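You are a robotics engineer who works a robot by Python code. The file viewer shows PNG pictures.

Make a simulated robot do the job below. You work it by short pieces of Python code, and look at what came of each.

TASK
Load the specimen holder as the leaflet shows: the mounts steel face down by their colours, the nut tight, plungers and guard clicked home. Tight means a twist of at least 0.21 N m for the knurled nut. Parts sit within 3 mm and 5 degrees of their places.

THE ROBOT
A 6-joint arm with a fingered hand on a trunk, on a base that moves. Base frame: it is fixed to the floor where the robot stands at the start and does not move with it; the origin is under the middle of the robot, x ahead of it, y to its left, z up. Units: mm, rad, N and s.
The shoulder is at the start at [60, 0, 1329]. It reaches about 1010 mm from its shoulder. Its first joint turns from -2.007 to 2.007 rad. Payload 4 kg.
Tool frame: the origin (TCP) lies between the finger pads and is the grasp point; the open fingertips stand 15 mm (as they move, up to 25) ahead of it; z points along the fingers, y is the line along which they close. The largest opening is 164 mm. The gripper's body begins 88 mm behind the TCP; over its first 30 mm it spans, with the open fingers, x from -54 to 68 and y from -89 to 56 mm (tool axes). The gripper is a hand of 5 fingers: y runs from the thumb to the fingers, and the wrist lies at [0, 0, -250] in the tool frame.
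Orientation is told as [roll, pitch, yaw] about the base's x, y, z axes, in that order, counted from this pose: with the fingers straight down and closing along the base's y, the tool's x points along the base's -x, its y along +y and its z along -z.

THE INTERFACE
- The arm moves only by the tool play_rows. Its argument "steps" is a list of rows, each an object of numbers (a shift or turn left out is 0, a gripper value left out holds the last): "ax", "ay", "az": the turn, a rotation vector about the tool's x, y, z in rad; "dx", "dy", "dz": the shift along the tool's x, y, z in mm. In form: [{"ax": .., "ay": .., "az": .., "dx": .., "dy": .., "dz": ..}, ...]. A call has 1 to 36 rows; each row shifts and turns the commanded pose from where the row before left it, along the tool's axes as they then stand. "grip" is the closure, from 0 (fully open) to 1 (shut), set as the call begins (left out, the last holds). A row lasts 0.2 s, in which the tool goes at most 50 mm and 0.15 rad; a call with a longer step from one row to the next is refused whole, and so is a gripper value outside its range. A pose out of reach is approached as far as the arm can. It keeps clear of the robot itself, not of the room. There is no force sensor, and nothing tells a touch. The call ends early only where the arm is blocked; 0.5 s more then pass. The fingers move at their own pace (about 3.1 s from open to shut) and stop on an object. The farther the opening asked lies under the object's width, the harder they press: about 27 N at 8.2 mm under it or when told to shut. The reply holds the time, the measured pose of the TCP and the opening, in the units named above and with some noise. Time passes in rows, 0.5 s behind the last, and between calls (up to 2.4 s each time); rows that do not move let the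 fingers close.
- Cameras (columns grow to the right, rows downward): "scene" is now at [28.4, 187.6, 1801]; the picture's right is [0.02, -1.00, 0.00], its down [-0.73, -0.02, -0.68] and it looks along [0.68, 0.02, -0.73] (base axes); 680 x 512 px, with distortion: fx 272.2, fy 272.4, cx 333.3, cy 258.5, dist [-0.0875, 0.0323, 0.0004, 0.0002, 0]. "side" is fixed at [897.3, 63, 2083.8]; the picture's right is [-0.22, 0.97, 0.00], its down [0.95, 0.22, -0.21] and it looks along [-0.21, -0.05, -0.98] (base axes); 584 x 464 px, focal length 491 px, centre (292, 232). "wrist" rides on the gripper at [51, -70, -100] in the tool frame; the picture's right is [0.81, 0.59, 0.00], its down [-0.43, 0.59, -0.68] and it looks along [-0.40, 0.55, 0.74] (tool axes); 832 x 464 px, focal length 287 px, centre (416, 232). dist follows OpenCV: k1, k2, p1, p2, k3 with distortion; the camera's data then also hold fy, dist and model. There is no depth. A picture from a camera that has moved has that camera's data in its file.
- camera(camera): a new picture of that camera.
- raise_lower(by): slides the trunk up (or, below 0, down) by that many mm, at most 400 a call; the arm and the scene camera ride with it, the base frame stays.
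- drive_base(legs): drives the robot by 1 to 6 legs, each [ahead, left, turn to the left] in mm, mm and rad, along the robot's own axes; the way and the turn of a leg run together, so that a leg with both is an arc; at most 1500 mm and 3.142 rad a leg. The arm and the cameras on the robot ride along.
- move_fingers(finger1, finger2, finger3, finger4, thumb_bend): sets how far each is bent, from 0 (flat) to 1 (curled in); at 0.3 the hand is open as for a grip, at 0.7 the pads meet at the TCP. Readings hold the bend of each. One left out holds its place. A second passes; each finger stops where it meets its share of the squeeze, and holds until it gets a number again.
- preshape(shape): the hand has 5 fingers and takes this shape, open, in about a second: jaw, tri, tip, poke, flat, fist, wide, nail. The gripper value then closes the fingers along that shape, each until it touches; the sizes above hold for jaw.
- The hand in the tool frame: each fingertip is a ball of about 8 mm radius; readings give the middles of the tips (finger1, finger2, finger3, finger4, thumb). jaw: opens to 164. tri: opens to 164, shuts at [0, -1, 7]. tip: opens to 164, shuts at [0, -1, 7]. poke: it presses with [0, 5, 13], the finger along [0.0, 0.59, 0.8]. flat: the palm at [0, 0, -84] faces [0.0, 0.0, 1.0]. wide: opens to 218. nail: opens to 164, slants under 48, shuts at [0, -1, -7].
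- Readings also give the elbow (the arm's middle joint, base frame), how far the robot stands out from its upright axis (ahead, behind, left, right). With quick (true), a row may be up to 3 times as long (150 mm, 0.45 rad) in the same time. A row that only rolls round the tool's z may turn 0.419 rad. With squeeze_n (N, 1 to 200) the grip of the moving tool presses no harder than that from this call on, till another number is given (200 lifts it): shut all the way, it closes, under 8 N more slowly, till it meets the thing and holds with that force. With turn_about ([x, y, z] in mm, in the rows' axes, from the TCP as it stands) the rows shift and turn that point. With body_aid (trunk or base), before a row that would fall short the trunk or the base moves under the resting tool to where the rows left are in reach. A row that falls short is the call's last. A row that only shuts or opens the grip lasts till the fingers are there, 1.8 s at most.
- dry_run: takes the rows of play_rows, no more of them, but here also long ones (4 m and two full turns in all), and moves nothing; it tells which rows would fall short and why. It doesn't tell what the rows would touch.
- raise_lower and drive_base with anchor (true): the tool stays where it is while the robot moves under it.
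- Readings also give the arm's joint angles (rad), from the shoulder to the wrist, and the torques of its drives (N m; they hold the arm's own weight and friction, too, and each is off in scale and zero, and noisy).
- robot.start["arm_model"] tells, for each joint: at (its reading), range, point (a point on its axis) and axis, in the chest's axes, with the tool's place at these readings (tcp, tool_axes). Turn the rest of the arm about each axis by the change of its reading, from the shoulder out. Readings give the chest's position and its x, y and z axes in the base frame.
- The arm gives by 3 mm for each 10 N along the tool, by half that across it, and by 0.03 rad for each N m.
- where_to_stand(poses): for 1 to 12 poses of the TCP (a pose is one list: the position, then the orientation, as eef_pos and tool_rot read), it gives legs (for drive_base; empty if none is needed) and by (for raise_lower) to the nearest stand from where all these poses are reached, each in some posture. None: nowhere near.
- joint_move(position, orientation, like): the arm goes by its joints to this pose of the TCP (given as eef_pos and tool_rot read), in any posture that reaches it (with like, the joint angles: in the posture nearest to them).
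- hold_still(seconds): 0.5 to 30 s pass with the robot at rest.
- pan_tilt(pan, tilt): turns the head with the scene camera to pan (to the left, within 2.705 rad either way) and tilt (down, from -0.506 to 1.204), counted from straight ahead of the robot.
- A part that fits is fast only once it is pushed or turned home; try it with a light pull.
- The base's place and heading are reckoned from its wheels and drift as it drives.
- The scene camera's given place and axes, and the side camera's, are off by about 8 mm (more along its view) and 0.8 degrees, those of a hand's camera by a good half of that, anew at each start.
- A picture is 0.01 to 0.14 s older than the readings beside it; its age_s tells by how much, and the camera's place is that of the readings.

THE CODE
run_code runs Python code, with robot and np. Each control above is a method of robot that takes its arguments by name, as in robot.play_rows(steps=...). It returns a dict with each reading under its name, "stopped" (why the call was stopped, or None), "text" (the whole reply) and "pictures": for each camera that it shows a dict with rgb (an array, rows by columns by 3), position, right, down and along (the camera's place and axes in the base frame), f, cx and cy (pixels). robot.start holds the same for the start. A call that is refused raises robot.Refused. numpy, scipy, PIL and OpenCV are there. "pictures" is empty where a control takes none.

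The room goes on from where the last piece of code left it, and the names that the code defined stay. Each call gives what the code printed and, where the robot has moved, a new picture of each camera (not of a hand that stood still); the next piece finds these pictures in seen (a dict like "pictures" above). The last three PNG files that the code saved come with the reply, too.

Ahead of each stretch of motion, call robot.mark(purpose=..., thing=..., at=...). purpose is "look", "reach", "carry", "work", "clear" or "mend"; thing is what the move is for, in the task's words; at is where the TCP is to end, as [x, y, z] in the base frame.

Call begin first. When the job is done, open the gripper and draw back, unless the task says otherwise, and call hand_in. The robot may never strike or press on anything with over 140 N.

Request:
begin()

```text
The code runs in /workdir/runs/start0.
time_s: 0.0
eef_pos: [441.2, -238.7, 1270.5]
tool_rot: [-0.004, 0.001, 0.0]
grip_width: 164.3
shape: jaw
bend: [0.3, 0.3, 0.3, 0.3, 0.3]
fingertips: [[85.4, -28.4, 6.6], [52.9, 73.2, 7.7], [-52.5, 72.7, 7.6], [-85.3, -27.7, 6.5], [-0.2, -90.2, 6.8]]
joint angles: [0.559, 0.096, 0.0, 1.96, -0.003, 1.086, -2.128]
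joint torques: [0.95, -13.78, 0.74, -10.0, 0.0, 0.04, 0.08]
elbow: [122.4, -41.0, 1677.5]
trunk travel left (down, up): [-857.0, 133.0]
robot x, y, heading: [-2.2, -3.3, -0.001]
stands out: [538.0, 308.0, 308.0, 337.0]
chest position: [1.3, 0.2, 1329.3]
chest axes: [[1.0, 0.0, -0.0008], [0.0, 1.0, -0.0001], [0.0008, 0.0001, 1.0]]
head pan, tilt: [0.023, 0.817]
at 0 s; pictures: scene, wrist, side
```

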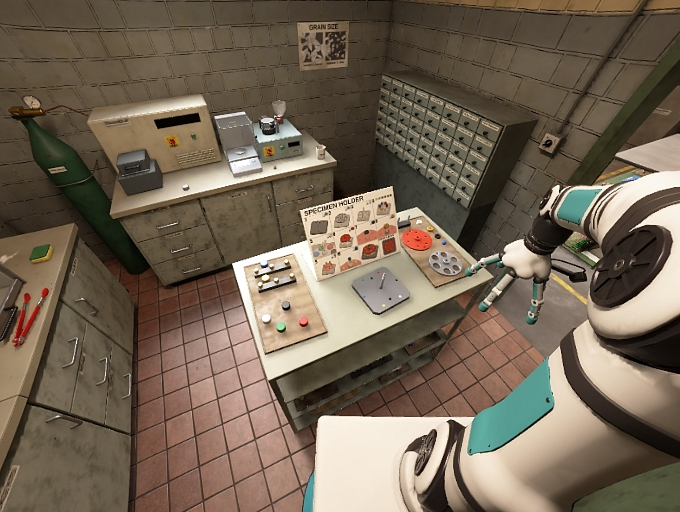

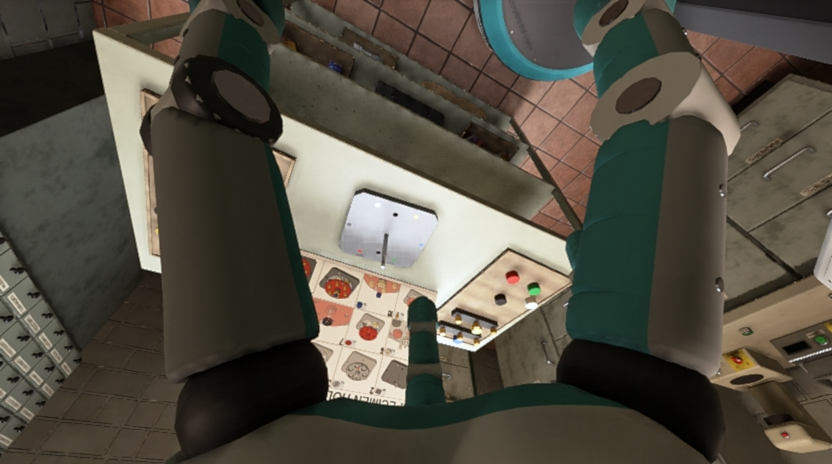

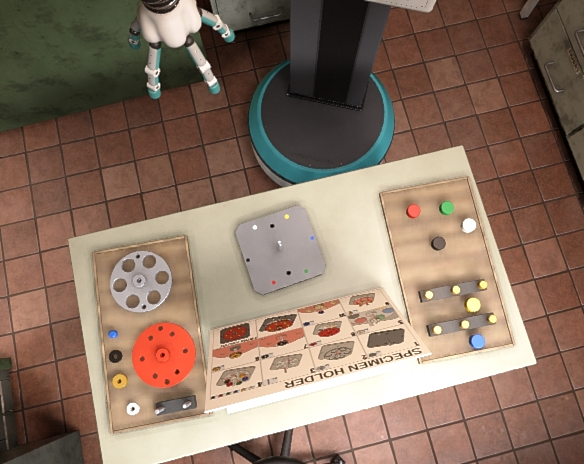

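```python
import cv2, os, json
from PIL import Image
print(robot.start.keys())
print(robot.start['text'])
print(robot.start['arm_model'])
P=robot.start['pictures']
for k,v in P.items():
    print(k,{a:(b if a!='rgb' else b.shape) for a,b in v.items()})
def crop(pic,box,s,name,rot=0):
    im=pic['rgb'] if isinstance(pic,dict) else pic
    x0,y0,x1,y1=box
    c=cv2.resize(np.ascontiguousarray(im[y0:y1,x0:x1]),None,fx=s,fy=s,interpolation=cv2.INTER_CUBIC)
    if rot: c=np.rot90(c,rot)
    Image.fromarray(c).save(name)
crop(P['scene'],(290,180,420,290),8,'a.png')
crop(P['side'],(195,280,440,420),5,'b.png',2)
crop(P['wrist'],(290,230,460,420),5,'c.png',2)
```

```text
dict_keys(['stopped', 'text', 'time_s', 'eef_pos', 'tool_rot', 'grip_width', 'shape', 'bend', 'fingertips', 'joint angles', 'joint torques', 'elbow', 'trunk travel left (down, up)', 'robot x, y, heading', 'stands out', 'chest position', 'chest axes', 'head pan, tilt', 'pictures', 'arm_model'])
time_s: 0.0
eef_pos: [441.2, -238.7, 1270.5]
tool_rot: [-0.004, 0.001, 0.0]
grip_width: 164.3
shape: jaw
bend: [0.3, 0.3, 0.3, 0.3, 0.3]
fingertips: [[85.4, -28.4, 6.6], [52.9, 73.2, 7.7], [-52.5, 72.7, 7.6], [-85.3, -27.7, 6.5], [-0.2, -90.2, 6.8]]
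joint angles: [0.559, 0.096, 0.0, 1.96, -0.003, 1.086, -2.128]
joint torques: [0.95, -13.78, 0.74, -10.0, 0.0, 0.04, 0.08]
elbow: [122.4, -41.0, 1677.5]
trunk travel left (down, up): [-857.0, 133.0]
robot x, y, heading: [-2.2, -3.3, -0.001]
stands out: [538.0, 308.0, 308.0, 337.0]
chest position: [1.3, 0.2, 1329.3]
chest axes: [[1.0, 0.0, -0.0008], [0.0, 1.0, -0.0001], [0.0008, 0.0001, 1.0]]
head pan, tilt: [0.023, 0.817]
{'at': [0.55868, 0.09652, 0.0, 1.95983, -0.00367, 1.08542, -2.12756], 'range': [[-1.95477, 1.95477], [-0.31416, 2.70526], [0.0, 0.0], [0.03491, 2.56563], [-2.86234, 2.86234], [-1.41372, 1.41372], [-3.00197, 3.00197]], 'point': [[59.0, -0.2, -99.6], [58.9, -0.2, 0.4], [67.5, -5.6, 105.7], [120.4, -38.8, 347.8], [232.8, -109.1, 321.9], [439.1, -237.9, 193.8], [439.0, -238.1, 123.8]], 'axis': [[0.0008, 0.0001, -1.0], [0.53, 0.848, 0.0005], [0.0, 0.0, 0.0], [0.53, 0.848, 0.0005], [0.7504, -0.4687, -0.4662], [0.5286, 0.8489, -0.0026], [-0.001, -0.0025, -1.0]], 'slides': [False, False, False, False, False, False, False], 'tcp': [438.9, -238.6, -56.2], 'tool_axes': [[-1.0, 0.0001, 0.001], [0.0001, 1.0, -0.0025], [-0.001, -0.0025, -1.0]]}
scene {'position': array([  28.4,  187.6, 1801. ]), 'right': array([ 2.230e-02, -9.998e-01,  1.000e-04]), 'down': array([-0.7293, -0.0163, -0.684 ]), 'along': array([ 0.6838,  0.0151, -0.7295]), 'f': 272.2, 'cx': 333.3, 'cy': 258.5, 'fy': 272.4, 'dist': array([-0.0875,  0.0323,  0.0004,  0.0002,  0.    ]), 'model': 'radial', 'age_s': 0.032, 'rgb': (512, 680, 3)}
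wrist {'position': array([ 391.4, -308.3, 1373. ]), 'right': array([-8.098e-01,  5.868e-01, -1.000e-04]), 'down': array([0.4332, 0.5979, 0.6743]), 'along': array([ 0.3958,  0.5459, -0.7385]), 'f': 287.2, 'cx': 416.0, 'cy': 232.0, 'age_s': 0.043, 'rgb': (464, 832, 3)}
side {'position': array([ 897.3,   63. , 2083.8]), 'right': array([-0.223 ,  0.9748,  0.    ]), 'down': array([ 0.9528,  0.218 , -0.2115]), 'along': array([-0.2062, -0.0472, -0.9774]), 'f': 491.0, 'cx': 292.0, 'cy': 232.0, 'age_s': 0.068, 'rgb': (464, 584, 3)}
at 0 s; pictures: a.png, b.png, c.png
```

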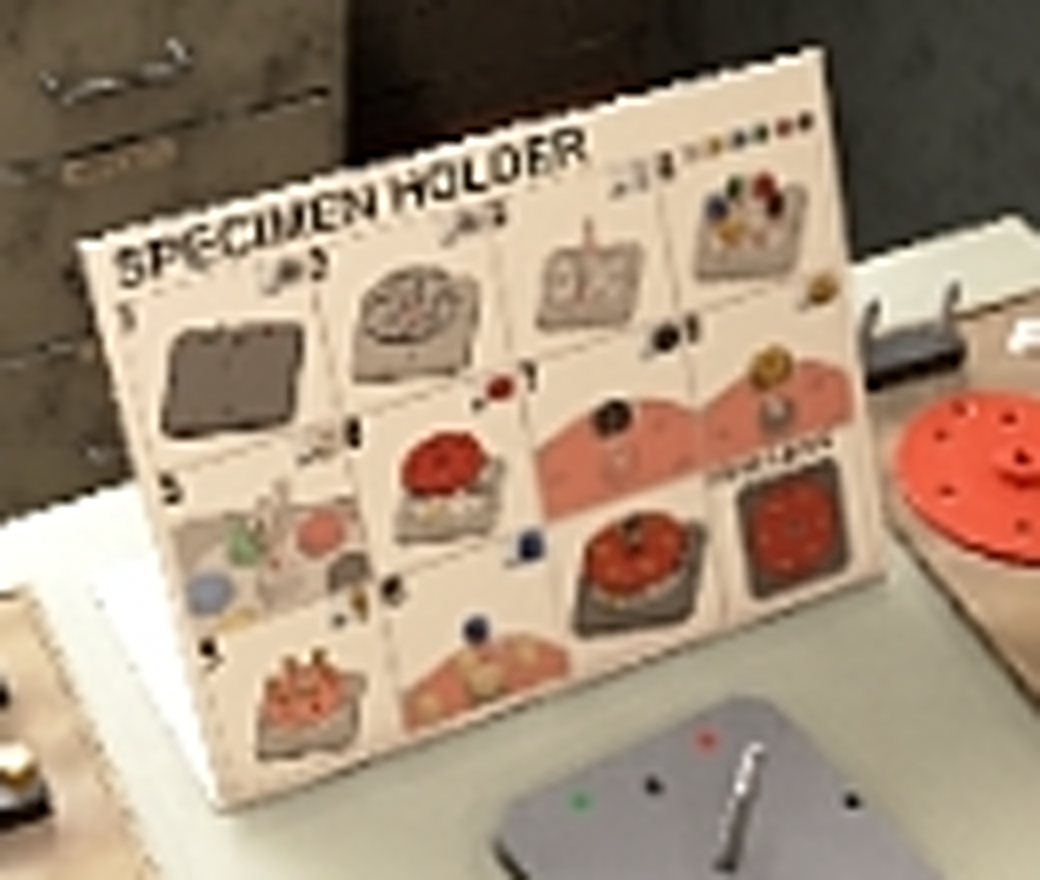

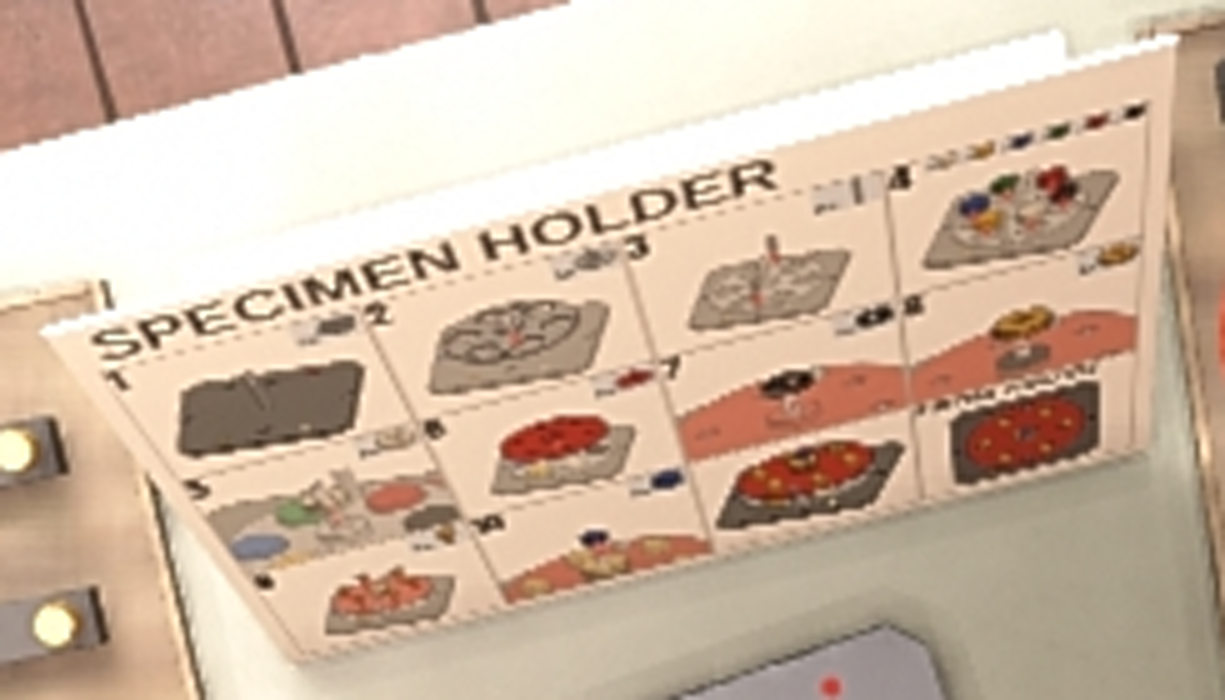

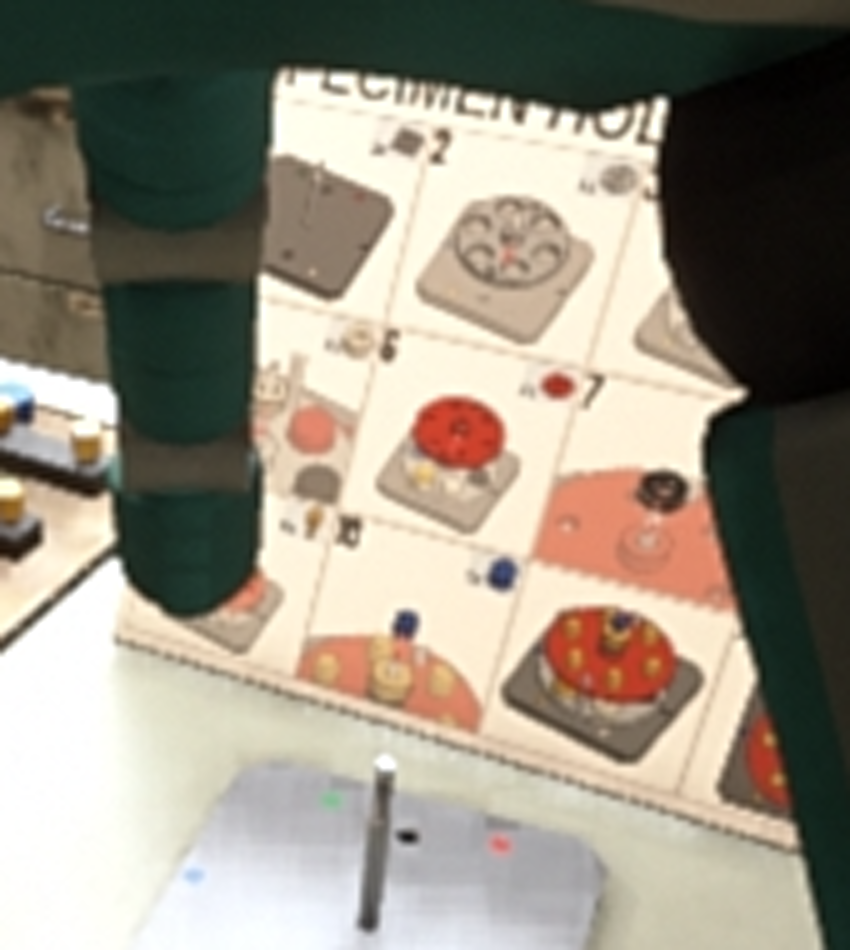

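```python
def avg(cam,n=6):
    ps=[robot.camera(camera=cam)['pictures'][cam] for i in range(n)]
    p=dict(ps[-1]); p['rgb']=np.mean([q['rgb'].astype(float) for q in ps],0).round().astype(np.uint8)
    for k in ['position','right','down','along']:
        p[k]=np.mean([q[k] for q in ps],0)
    return p
S0=avg('side');C0=avg('scene');W0=avg('wrist')
crop(S0,(80,225,220,440),5,'a.png')
crop(S0,(370,165,525,375),5,'b.png')
crop(S0,(225,195,335,305),8,'c.png')
```

```text
at 0 s; pictures: a.png, b.png, c.png
```

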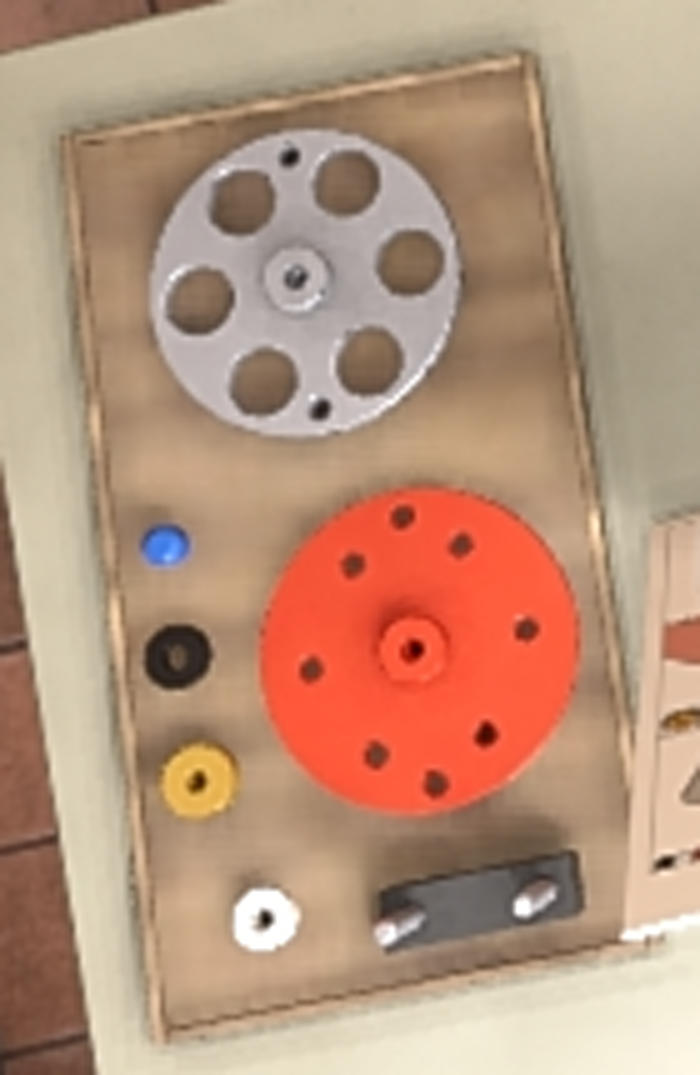

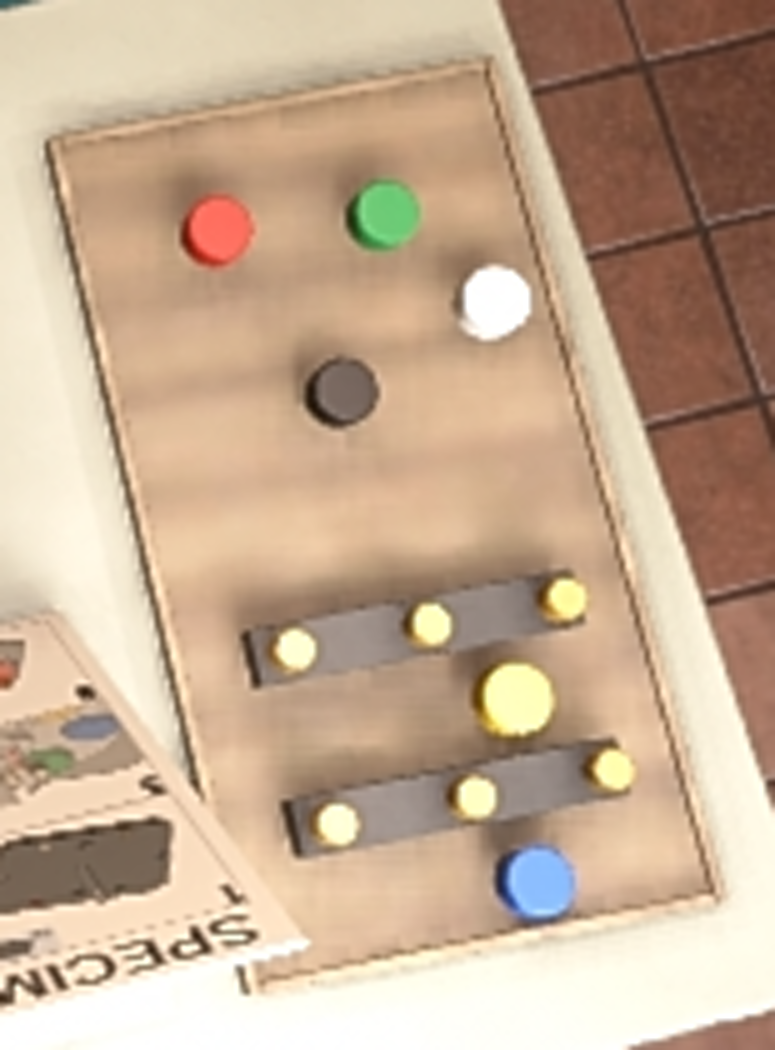

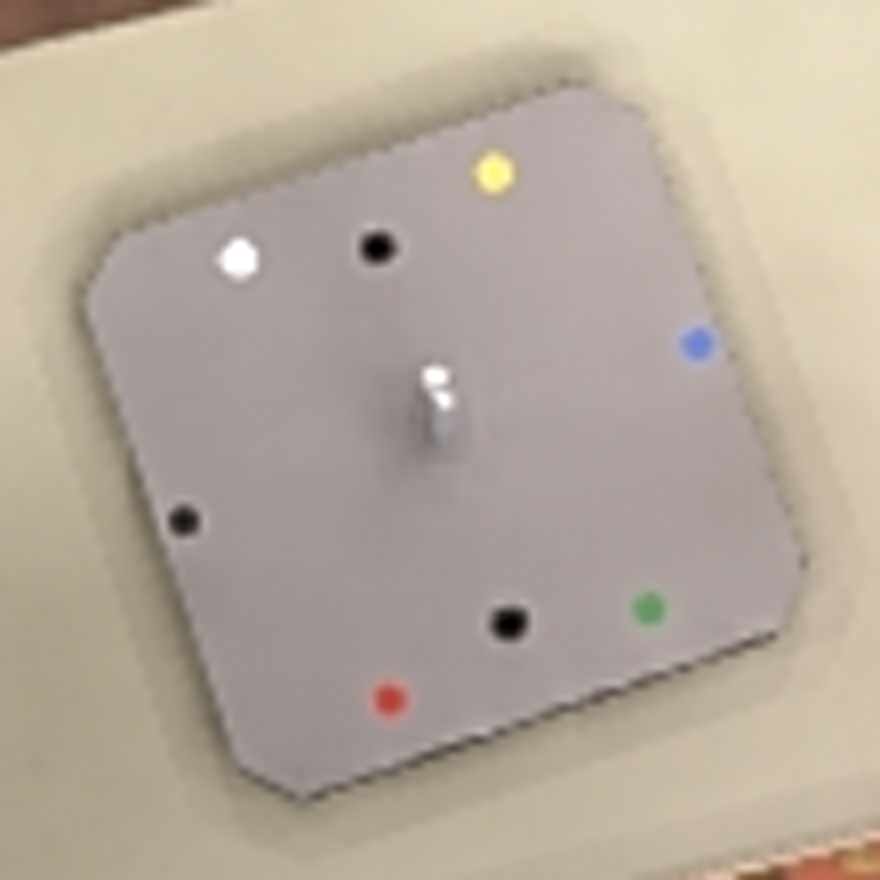

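```python
crop(C0,(235,245,335,360),9,'a.png')
crop(C0,(345,205,485,320),8,'b.png')
crop(W0,(330,180,580,360),5,'c.png')
```

```text
at 0 s; pictures: a.png, b.png, c.png
```

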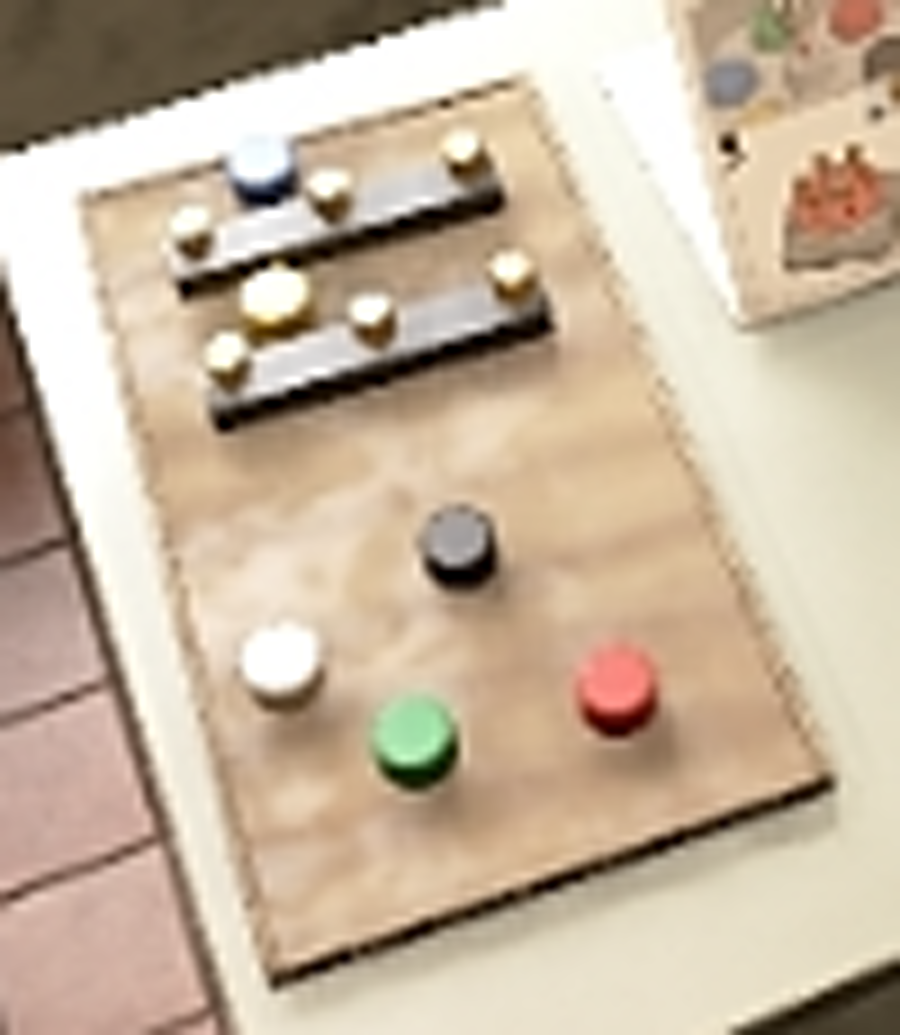

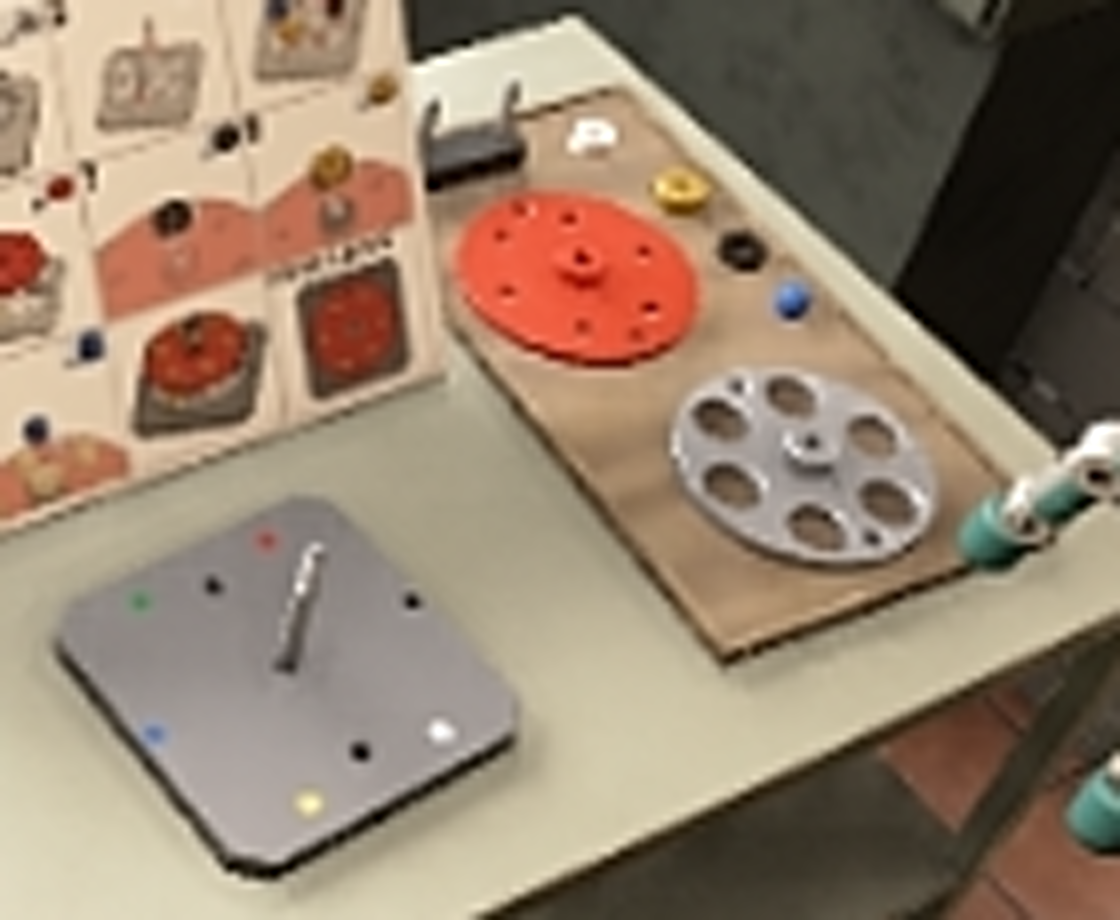

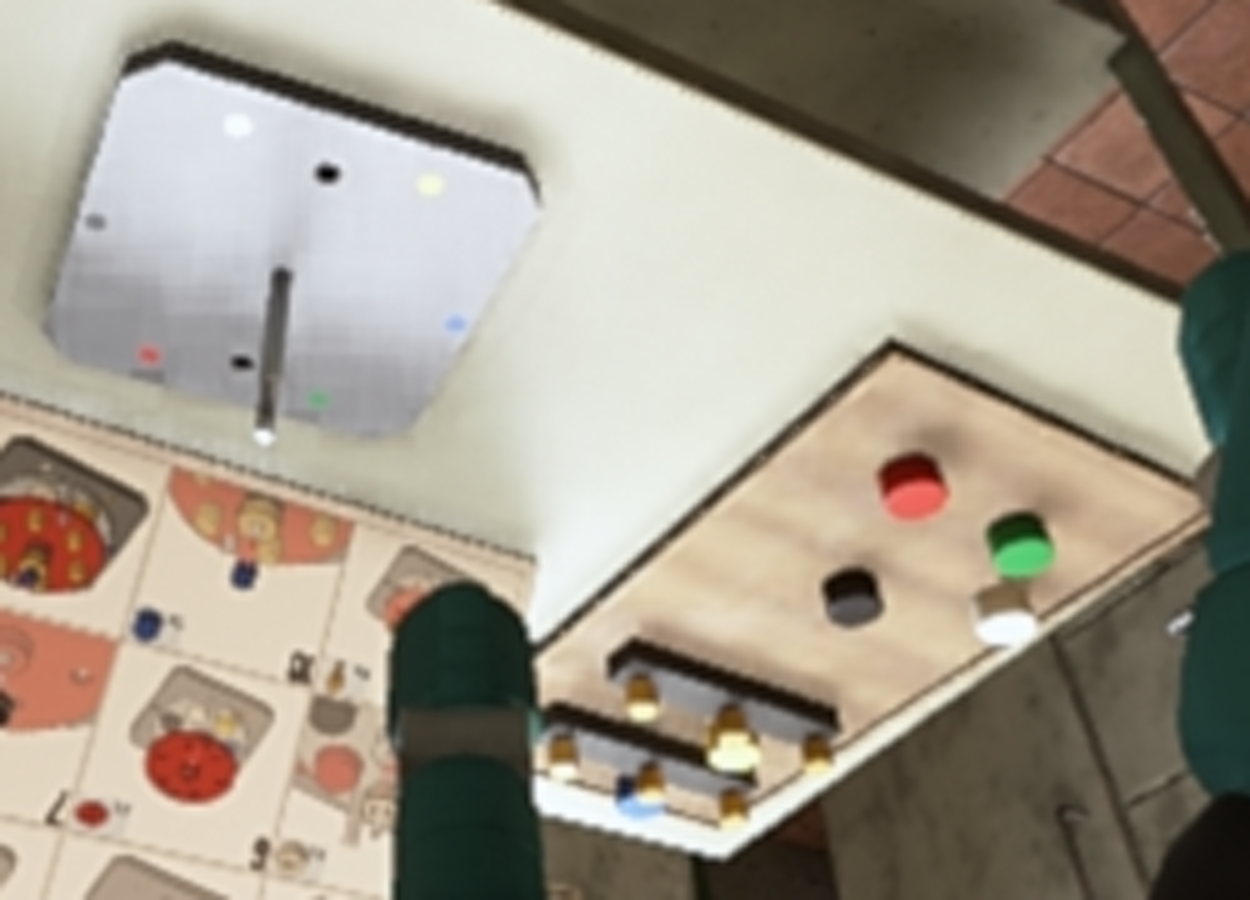

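```python
from scipy.spatial.transform import Rotation as Rot
from scipy.optimize import least_squares
np.set_printoptions(precision=2,suppress=True,linewidth=160)
def camR(p):
    R=np.array([p['right'],p['down'],p['along']]).T
    u,s,vt=np.linalg.svd(R); return u@vt
def proj(p,X,d=None):
    R=camR(p);c=np.array(p['position'],float)
    if d is not None:
        c=c+R@d[:3]; R=R@Rot.from_rotvec(d[3:6]).as_matrix()
    q=(np.atleast_2d(X)-c)@R
    x=q[:,0]/q[:,2];y=q[:,1]/q[:,2]
    if 'dist' in p:
        k1,k2,p1,p2,k3=p['dist'];r2=x*x+y*y;g=1+k1*r2+k2*r2**2+k3*r2**3
        x,y=x*g+2*p1*x*y+p2*(r2+2*x*x),y*g+p1*(r2+2*y*y)+2*p2*x*y
    return np.stack([p['cx']+p['f']*x,p['cy']+p.get('fy',p['f'])*y],1)
def ray(p,uv,d=None):
    R=camR(p);c=np.array(p['position'],float)
    if d is not None:
        c=c+R@d[:3]; R=R@Rot.from_rotvec(d[3:6]).as_matrix()
    x=(uv[0]-p['cx'])/p['f'];y=(uv[1]-p['cy'])/p.get('fy',p['f'])
    if 'dist' in p:
        x,y=cv2.undistortPointsIter(np.array([[[x,y]]]),np.eye(3),np.array(p['dist']),None,None,(3,50,1e-10))[0,0] if hasattr(cv2,'undistortPointsIter') else cv2.undistortPoints(np.array([[[x,y]]]),np.eye(3),np.array(p['dist']))[0,0]
    v=R@np.array([x,y,1.]);return c,v/np.linalg.norm(v)
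def onz(p,uv,z,d=None):
    c,v=ray(p,uv,d);return c+v*(z-c[2])/v[2]
def U(o,s,dct): return {k:(o[0]+v[0]/s,o[1]+v[1]/s) for k,v in dct.items()}
oS={**U((225,195),8,dict(dw=(239,258),dy=(494,172),db=(698,344),dg=(649,608),dr=(390,700),dk=(184,521),hA=(377,247),hB=(509,622),stud=(435,376))),
**U((370,165),5,dict(mr=(218,229),mg=(385,212),mw=(497,300),mk=(344,390),my=(516,697),mb=(538,882),p1=(295,649),p2=(430,624),p3=(565,597),p4=(337,824),p5=(475,797),p6=(612,770),tl1=(50,143),tl2=(492,59),tl3=(720,899))),
**U((80,225),5,dict(hub=(296,277),hh1=(290,156),hh2=(320,408),rhub=(412,650),cap=(165,545),wash=(178,657),nut=(198,780),spc=(264,918),pin1=(385,933),pin2=(523,908),tr1=(529,53),tr3=(160,1043),rh1=(402,516),rh2=(435,783)))}
oC={**U((345,205),8,dict(dw=(441,731),dy=(310,803),db=(155,733),dg=(140,600),dr=(266,541),dk=(412,600),hA=(360,750),hB=(213,586),stud=(316,548),studb=(286,664),hub=(811,442),hh1=(872,539),hh2=(737,385),rhub=(581,257),cap=(793,296),wash=(742,250),nut=(682,185),spc=(593,133),pin1=(515,88),pin2=(433,103),tr1=(724,655),tr3=(622,86),rh1=(637,333),rh2=(520,208))),
**U((235,245),9,dict(mr=(617,682),mg=(414,731),mw=(280,657),mk=(458,538),my=(274,290),mb=(260,158),p1=(512,270),p2=(371,311),p3=(226,353),p4=(464,148),p5=(329,187),p6=(190,226),tl1=(833,775),tl2=(272,975),tl3=(78,193)))}
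oW=U((330,180),5,dict(dw=(238,125),dy=(430,184),db=(456,324),dg=(319,399),dr=(149,354),dk=(95,221),hA=(327,173),hB=(241,362),stud=(264,436),studb=(282,272),mr=(915,497),mg=(1022,555),mw=(1006,626),mk=(854,607),my=(733,755),p1=(642,707),p3=(817,760),p4=(563,767),p5=(651,790),p6=(733,815),tl1=(892,347)))
names=sorted(set(oC))
X0=np.array([onz(C0,oC[n],850) for n in names])
def res(v):
    d=v[:18].reshape(3,6);X=v[18:].reshape(-1,3);r=[]
    for i,(p,o) in enumerate([(S0,oS),(C0,oC),(W0,oW)]):
        idx=[names.index(n) for n in o]
        r.append(((proj(p,X[idx],d[i])-np.array(list(o.values())))/0.3).ravel())
        k=0.55 if i==2 else 1
        r.append(d[i,:3]/(6*k));r.append(d[i,3:]/(0.009*k))
    for g in (['dw','dy','db','dg','dr','dk','hA','hB','studb'],['mr','mg','mw','mk','my','mb'],['p1','p2','p3','p4','p5','p6'],['tl1','tl2','tl3','tr1','tr3']):
        z=X[[names.index(n) for n in g],2];r.append((z-z.mean())/0.5)
    return np.concatenate(r)
sol=least_squares(res,np.r_[np.zeros(18),X0.ravel()],loss='soft_l1')
D=sol.x[:18].reshape(3,6);print(D[:,:3],np.degrees(D[:,3:]),sol.cost)
PT=dict(zip(names,sol.x[18:].reshape(-1,3)))
for n in names: print(n,PT[n])
```

```text
[[ 3.42 -3.39  0.07]
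 [-4.43 -1.01  2.83]
 [-1.43 -0.81 -1.03]] [[-0.06  0.37 -0.  ]
 [-0.32  0.74 -0.71]
 [-0.22  0.13  0.08]] 18.382569235657648
cap [ 975.42 -333.45  920.07]
db [650.2   68.42 917.32]
dg [732.07  71.46 917.31]
dk [737.69 -70.64 917.27]
dr [775.88   2.07 917.13]
dw [655.52 -73.73 917.36]
dy [611.79  -4.19 917.28]
hA [642.69 -33.38 917.2 ]
hB [745.32  31.38 917.01]
hh1 [ 787.2  -329.74  918.29]
hh2 [ 899.11 -281.21  920.14]
hub [ 843.1  -305.31  933.92]
mb [804.86 492.37 926.81]
mg [504.37 373.35 926.94]
mk [596.04 367.82 926.58]
mr [530.47 295.19 926.77]
mw [535.63 433.07 926.8 ]
my [723.61 470.05 927.  ]
nut [1072.03 -287.24  921.87]
p1 [726.97 360.78 943.38]
p2 [701.19 420.24 943.13]
p3 [674.89 479.71 943.  ]
p4 [800.85 392.77 943.23]
p5 [774.49 452.43 942.89]
p6 [748.61 512.06 942.87]
pin1 [1108.36 -177.09  965.04]
pin2 [1084.51 -121.02  969.78]
rh1 [ 938.36 -229.99  920.99]
rh2 [1050.22 -182.96  917.14]
rhub [ 994.92 -206.93  928.02]
spc [1122.93 -241.44  919.81]
stud [ 694.29   -1.26 1009.13]
studb [693.52  -1.4  917.16]
tl1 [500.2  208.1  909.79]
tl2 [408.23 417.01 910.12]
tl3 [792.57 582.63 910.09]
tr1 [ 711.88 -233.4   910.07]
tr3 [1186.18 -274.37  910.  ]
wash [1023.1  -315.22  912.79]
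at 0 s; pictures: none, as the robot has not moved
```

```python
def tri(obs):
    A=np.zeros((3,3));b=np.zeros(3)
    for c,v in obs:
        M=np.eye(3)-np.outer(v,v);A+=M;b+=M@c
    X=np.linalg.solve(A,b)
    return X,[float(np.linalg.norm(np.cross(X-c,v))) for c,v in obs]
th=np.arctan2(*(PT['tl3']-PT['tl2'])[1::-1]);print(np.degrees(th))
RT=Rot.from_euler('z',th).as_matrix()
uw=lambda X: RT.T@X
for n,s,c in [('LTL',(431.5,354),(299.8,210.4)),('LTR',(204.5,412.5),(392.5,185.9)),('LBL',(380,287),(317.8,281)),('LBR',(212,329),(400.6,252.3)),('TFL',(463,146),(268,381)),('TBL',(535,364),(233,264))]:
    X,e=tri([ray(S0,s,D[0]),ray(C0,c,D[1])]);PT[n]=X;print(n,X,uw(X),np.round(e,1))
print('TFR',uw(onz(S0,(68,240),903,D[0])))
for n in names: print(n,uw(PT[n]))
crop(C0,(250,280,500,440),5,'a.png')
crop(W0,(230,0,640,240),3,'b.png')
crop(S0,(220,0,440,200),5,'c.png')
```

```text
23.312678824222083
LTL [ 864.01  326.36 1164.86] [ 922.63  -42.22 1164.86] [0.8 0.8]
LTR [1052.45  -50.81 1167.35] [ 946.42 -463.17 1167.35] [0.1 0.1]
LBL [729.04 254.33 906.55] [770.17 -54.95 906.55] [1.9 1.9]
LBR [ 913.8  -116.01  903.34] [ 793.28 -468.18  903.34] [0.6 0.6]
TFL [322.25 394.86 895.24] [452.21 235.1  895.24] [1.2 1.2]
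TBL [823.71 644.65 890.07] [1011.58  266.04  890.07] [0.8 0.8]
TFR [ 518.19 -781.91  903.  ]
cap [ 763.82 -692.24  920.07]
db [ 624.19 -194.48  917.32]
dg [ 700.59 -224.09  917.31]
dk [ 649.51 -356.81  917.27]
dr [ 713.36 -305.15  917.13]
dw [ 572.82 -327.13  917.36]
dy [ 560.19 -245.97  917.28]
hA [ 577.01 -285.    917.2 ]
hB [ 696.89 -266.14  917.01]
hh1 [ 592.44 -614.35  918.29]
hh2 [ 714.42 -614.08  920.14]
hub [ 653.44 -614.04  933.92]
mb [934.01 133.65 926.81]
mg [610.95 143.26 926.94]
mk [692.95 101.91 926.58]
mr [603.98  61.16 926.77]
mw [663.29 185.74 926.8 ]
my [850.55 145.31 927.  ]
nut [ 870.84 -688.04  921.87]
p1 [810.4   43.62 943.38]
p2 [810.25 108.43 943.13]
p3 [809.64 173.45 943.  ]
p4 [890.9   43.76 943.23]
p5 [890.31 108.99 942.89]
p6 [890.14 173.99 942.87]
pin1 [ 947.79 -601.26  965.04]
pin2 [ 948.07 -540.33  969.78]
rh1 [ 770.74 -582.57  920.99]
rh2 [ 892.08 -583.64  917.14]
rhub [ 831.81 -583.78  928.02]
spc [ 935.7  -666.12  919.81]
stud [ 637.11 -275.92 1009.13]
studb [ 636.34 -275.74  917.16]
tl1 [541.72  -6.84 909.79]
tl2 [539.94 221.4  910.12]
tl3 [958.44 221.4  910.09]
tr1 [ 561.39 -496.07  910.07]
tr3 [ 980.75 -721.4   910.  ]
wash [ 814.83 -694.38  912.79]
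at 0 s; pictures: a.png, b.png, c.png
```

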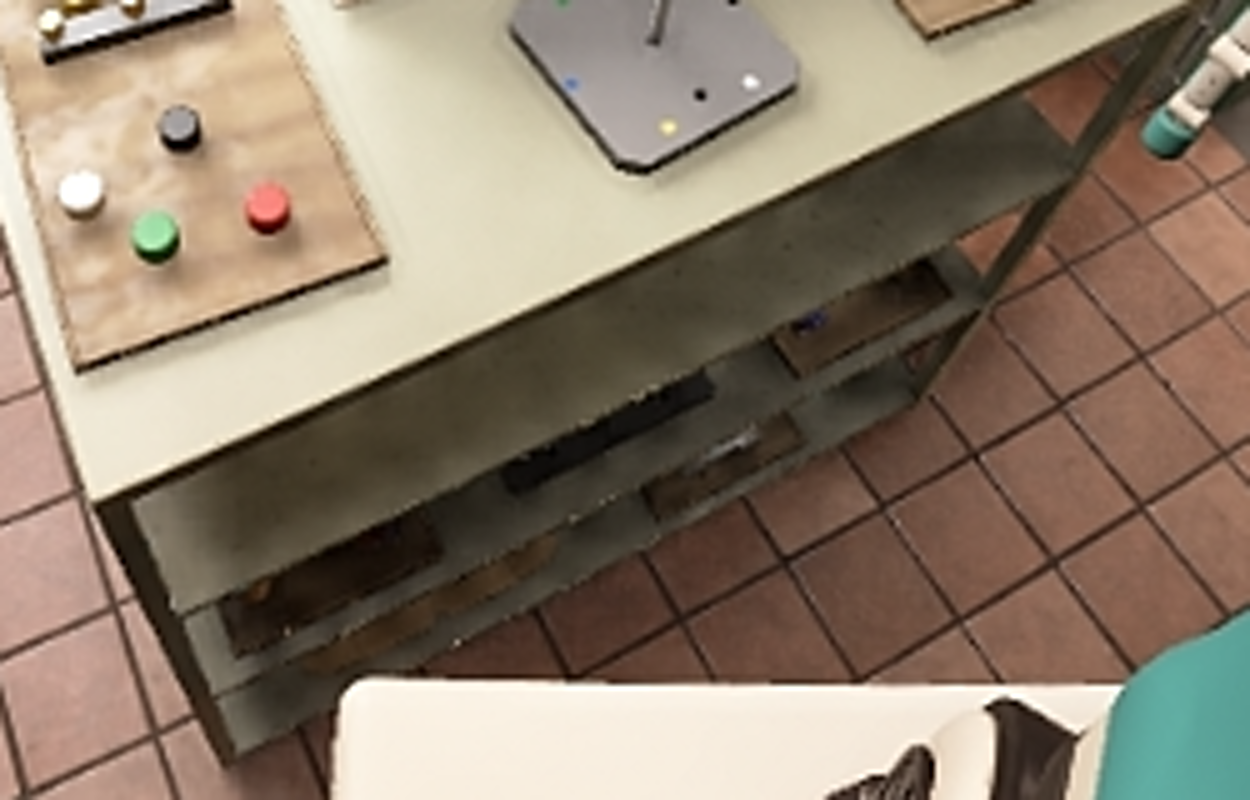

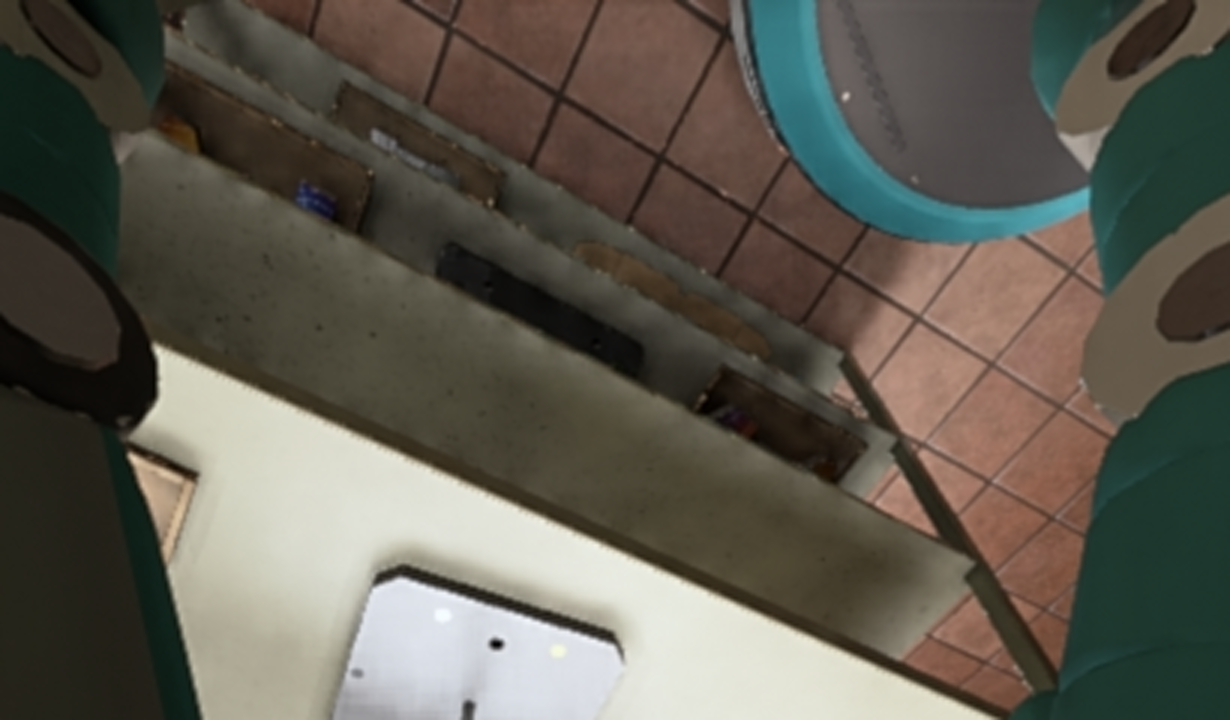

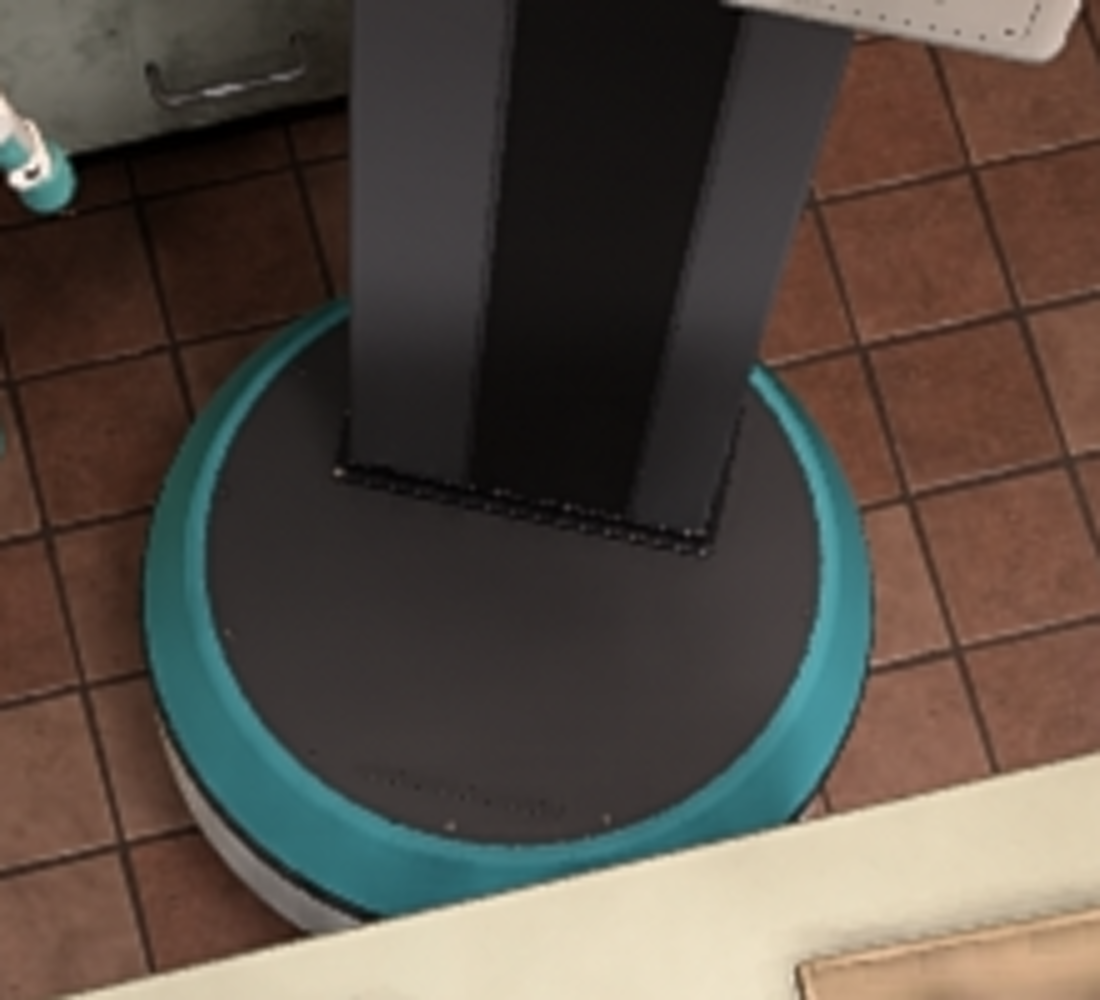

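```python
AM=robot.start['arm_model']
q0=np.array(AM['at']);QR=np.array(AM['range']);AP=np.array(AM['point']);AX=np.array(AM['axis'])
tcp0=np.array(AM['tcp']);TA0=np.array(AM['tool_axes']).T
def fk(q):
    p=tcp0.copy();R=TA0.copy()
    for i in range(6,-1,-1):
        if i==2: continue
        M=Rot.from_rotvec(AX[i]/np.linalg.norm(AX[i])*(q[i]-q0[i])).as_matrix()
        p=AP[i]+M@(p-AP[i]);R=M@R
    return p,R
R0=np.diag([-1.,1,-1])
def Rt(rpy): return Rot.from_euler('xyz',rpy).as_matrix()@R0
def rpy(R): return Rot.from_matrix(R@R0.T).as_euler('xyz')
IDX=[0,1,3,4,5,6]
def ik(p,R,qi=None):
    qi=q0 if qi is None else np.array(qi)
    def f(x):
        q=np.zeros(7);q[IDX]=x;a,B=fk(q)
        return np.r_[a-p,300*Rot.from_matrix(B@R.T).as_rotvec()]
    s=least_squares(f,np.clip(qi[IDX],QR[IDX,0]+1e-3,QR[IDX,1]-1e-3),bounds=(QR[IDX,0],QR[IDX,1]))
    q=np.zeros(7);q[IDX]=s.x;return q,np.linalg.norm(s.fun)
for dz in (-250,-300,-350,-400,-450,-500):
    out=[]
    for r in (300,400,680,700,720,730,740,750):
        q,e=ik(np.array([59+r,0,dz]),Rt([0,0,0]));out.append((r,round(e,1),round(q[3],2),round(q[5],2)))
    print(dz,[tuple(float(x) for x in o) for o in out])
# table edges
def Lz(p,uv,z,d): return onz(p,uv,z,d)
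zt=902
a=onz(S0,(463,146),zt,D[0]);b=onz(S0,(68,240),zt,D[0]);print(a,b,np.degrees(np.arctan2(*(a-b)[1::-1]))-90)
th=np.arctan2(*(a-b)[1::-1])-np.pi/2;RT=Rot.from_euler('z',th).as_matrix()
print(uw(a),uw(b))
print('leg foot',uw(onz(C0,(250+232/5,280+765/5),0,D[1])),uw(onz(C0,(250+915/5,280+405/5),0,D[1])))
for n in PT: print(n,uw(PT[n]).round(0),end='; ')
```

```text
-250 [(300.0, 0.0, 2.55, 0.46), (400.0, 0.0, 2.25, 0.56), (680.0, 0.0, 1.14, 1.04), (700.0, 0.0, 1.01, 1.1), (720.0, 0.0, 0.87, 1.17), (730.0, 0.0, 0.78, 1.21), (740.0, 0.0, 0.68, 1.25), (750.0, 0.0, 0.55, 1.32)]
-300 [(300.0, 0.0, 2.54, 0.3), (400.0, 0.0, 2.24, 0.44), (680.0, 0.0, 1.13, 0.97), (700.0, 0.0, 1.0, 1.03), (720.0, 0.0, 0.85, 1.1), (730.0, 0.0, 0.76, 1.15), (740.0, 0.0, 0.66, 1.2), (750.0, 0.0, 0.52, 1.26)]
-350 [(300.0, 0.0, 2.5, 0.15), (400.0, 0.0, 2.21, 0.33), (680.0, 0.0, 1.1, 0.92), (700.0, 0.0, 0.96, 0.98), (720.0, 0.0, 0.81, 1.06), (730.0, 0.0, 0.71, 1.1), (740.0, 0.0, 0.59, 1.16), (750.0, 0.0, 0.42, 1.24)]
-400 [(300.0, 0.0, 2.44, 0.03), (400.0, 0.0, 2.16, 0.24), (680.0, 0.0, 1.04, 0.87), (700.0, 0.0, 0.9, 0.94), (720.0, 0.0, 0.73, 1.03), (730.0, 0.0, 0.61, 1.08), (740.0, 0.0, 0.45, 1.16), (750.0, 3.1, 0.21, 1.27)]
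-450 [(300.0, 0.0, 2.37, -0.07), (400.0, 0.0, 2.1, 0.16), (680.0, 0.0, 0.95, 0.84), (700.0, 0.0, 0.8, 0.92), (720.0, 0.0, 0.59, 1.03), (730.0, 0.0, 0.41, 1.11), (740.0, 4.4, 0.21, 1.2), (750.0, 12.0, 0.21, 1.19)]
-500 [(300.0, 0.0, 2.28, -0.14), (400.0, 0.0, 2.02, 0.1), (680.0, 0.0, 0.83, 0.83), (700.0, 0.0, 0.64, 0.93), (720.0, 1.0, 0.21, 1.14), (730.0, 8.5, 0.21, 1.13), (740.0, 15.9, 0.21, 1.11), (750.0, 23.4, 0.21, 1.1)]
[325.44 394.23 902.  ] [ 785.24 -513.49  902.  ] 26.86382577465716
[468.46 204.63 902.  ] [ 468.46 -812.9   902.  ]
leg foot [458.38 192.9    0.  ] [ 459.66 -800.07    0.  ]
cap [ 719. -738.  920.]; db [ 611. -233.  917.]; dg [ 685. -267.  917.]; dk [ 626. -396.  917.]; dr [ 693. -349.  917.]; dw [ 551. -362.  917.]; dy [ 544. -280.  917.]; hA [ 558. -320.  917.]; hB [ 679. -309.  917.]; hh1 [ 553. -650.  918.]; hh2 [ 675. -657.  920.]; hub [ 614. -653.  934.]; mb [940.  76. 927.]; mg [619. 105. 927.]; mk [698.  59. 927.]; mr [607.  24. 927.]; mw [674. 144. 927.]; my [858.  92. 927.]; nut [ 827. -741.  922.]; p1 [812.  -7. 943.]; p2 [815.  58. 943.]; p3 [819. 123. 943.]; p4 [892. -12. 943.]; p5 [895.  54. 943.]; p6 [899. 119. 943.]; pin1 [ 909. -659.  965.]; pin2 [ 913. -598.  970.]; rh1 [ 733. -629.  921.]; rh2 [ 854. -638.  917.]; rhub [ 794. -634.  928.]; spc [ 893. -723.  920.]; stud [ 619. -315. 1009.]; studb [ 618. -315.  917.]; tl1 [540. -40. 910.]; tl2 [553. 188. 910.]; tl3 [970. 162. 910.]; tr1 [ 530. -530.  910.]; tr3 [ 934. -781.  910.]; wash [ 770. -744.  913.]; LTL [ 918.  -99. 1165.]; LTR [ 916. -521. 1167.]; LBL [ 765. -103.  907.]; LBR [ 763. -516.  903.]; TFL [466. 207. 895.]; TBL [1026.  203.  890.];
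at 0 s; pictures: none, as the robot has not moved
```

```python
for i in range(5):
    r=robot.camera(camera='wrist');p=r['pictures']['wrist']
    print(r.get('eef_pos'),r.get('tool_rot'),p['position'],p['along']*1000,p['right']*1000,r.get('joint torques'),r.get('robot x, y, heading'))
print(r.keys());print(r['text'])
crop(C0,(450,170,640,340),6,'a.png')
crop(S0,(110,0,250,110),7,'b.png')
print(np.abs(p['rgb'].astype(float)-W0['rgb']).mean())
```

```text
None None [ 391.4 -308.3 1373. ] [ 395.8  545.9 -738.5] [-809.8  586.8   -0.1] None None
None None [ 391.4 -308.3 1373. ] [ 395.8  545.9 -738.5] [-809.8  586.8   -0.1] None None
None None [ 391.4 -308.3 1373. ] [ 395.8  545.9 -738.5] [-809.8  586.8   -0.1] None None
None None [ 391.4 -308.3 1373. ] [ 395.8  545.9 -738.5] [-809.8  586.8   -0.1] None None
None None [ 391.4 -308.3 1373. ] [ 395.8  545.9 -738.5] [-809.8  586.8   -0.1] None None
dict_keys(['stopped', 'text', 'taken', 'pictures'])
taken
2.3729570761494254
at 0 s; pictures: a.png, b.png
```

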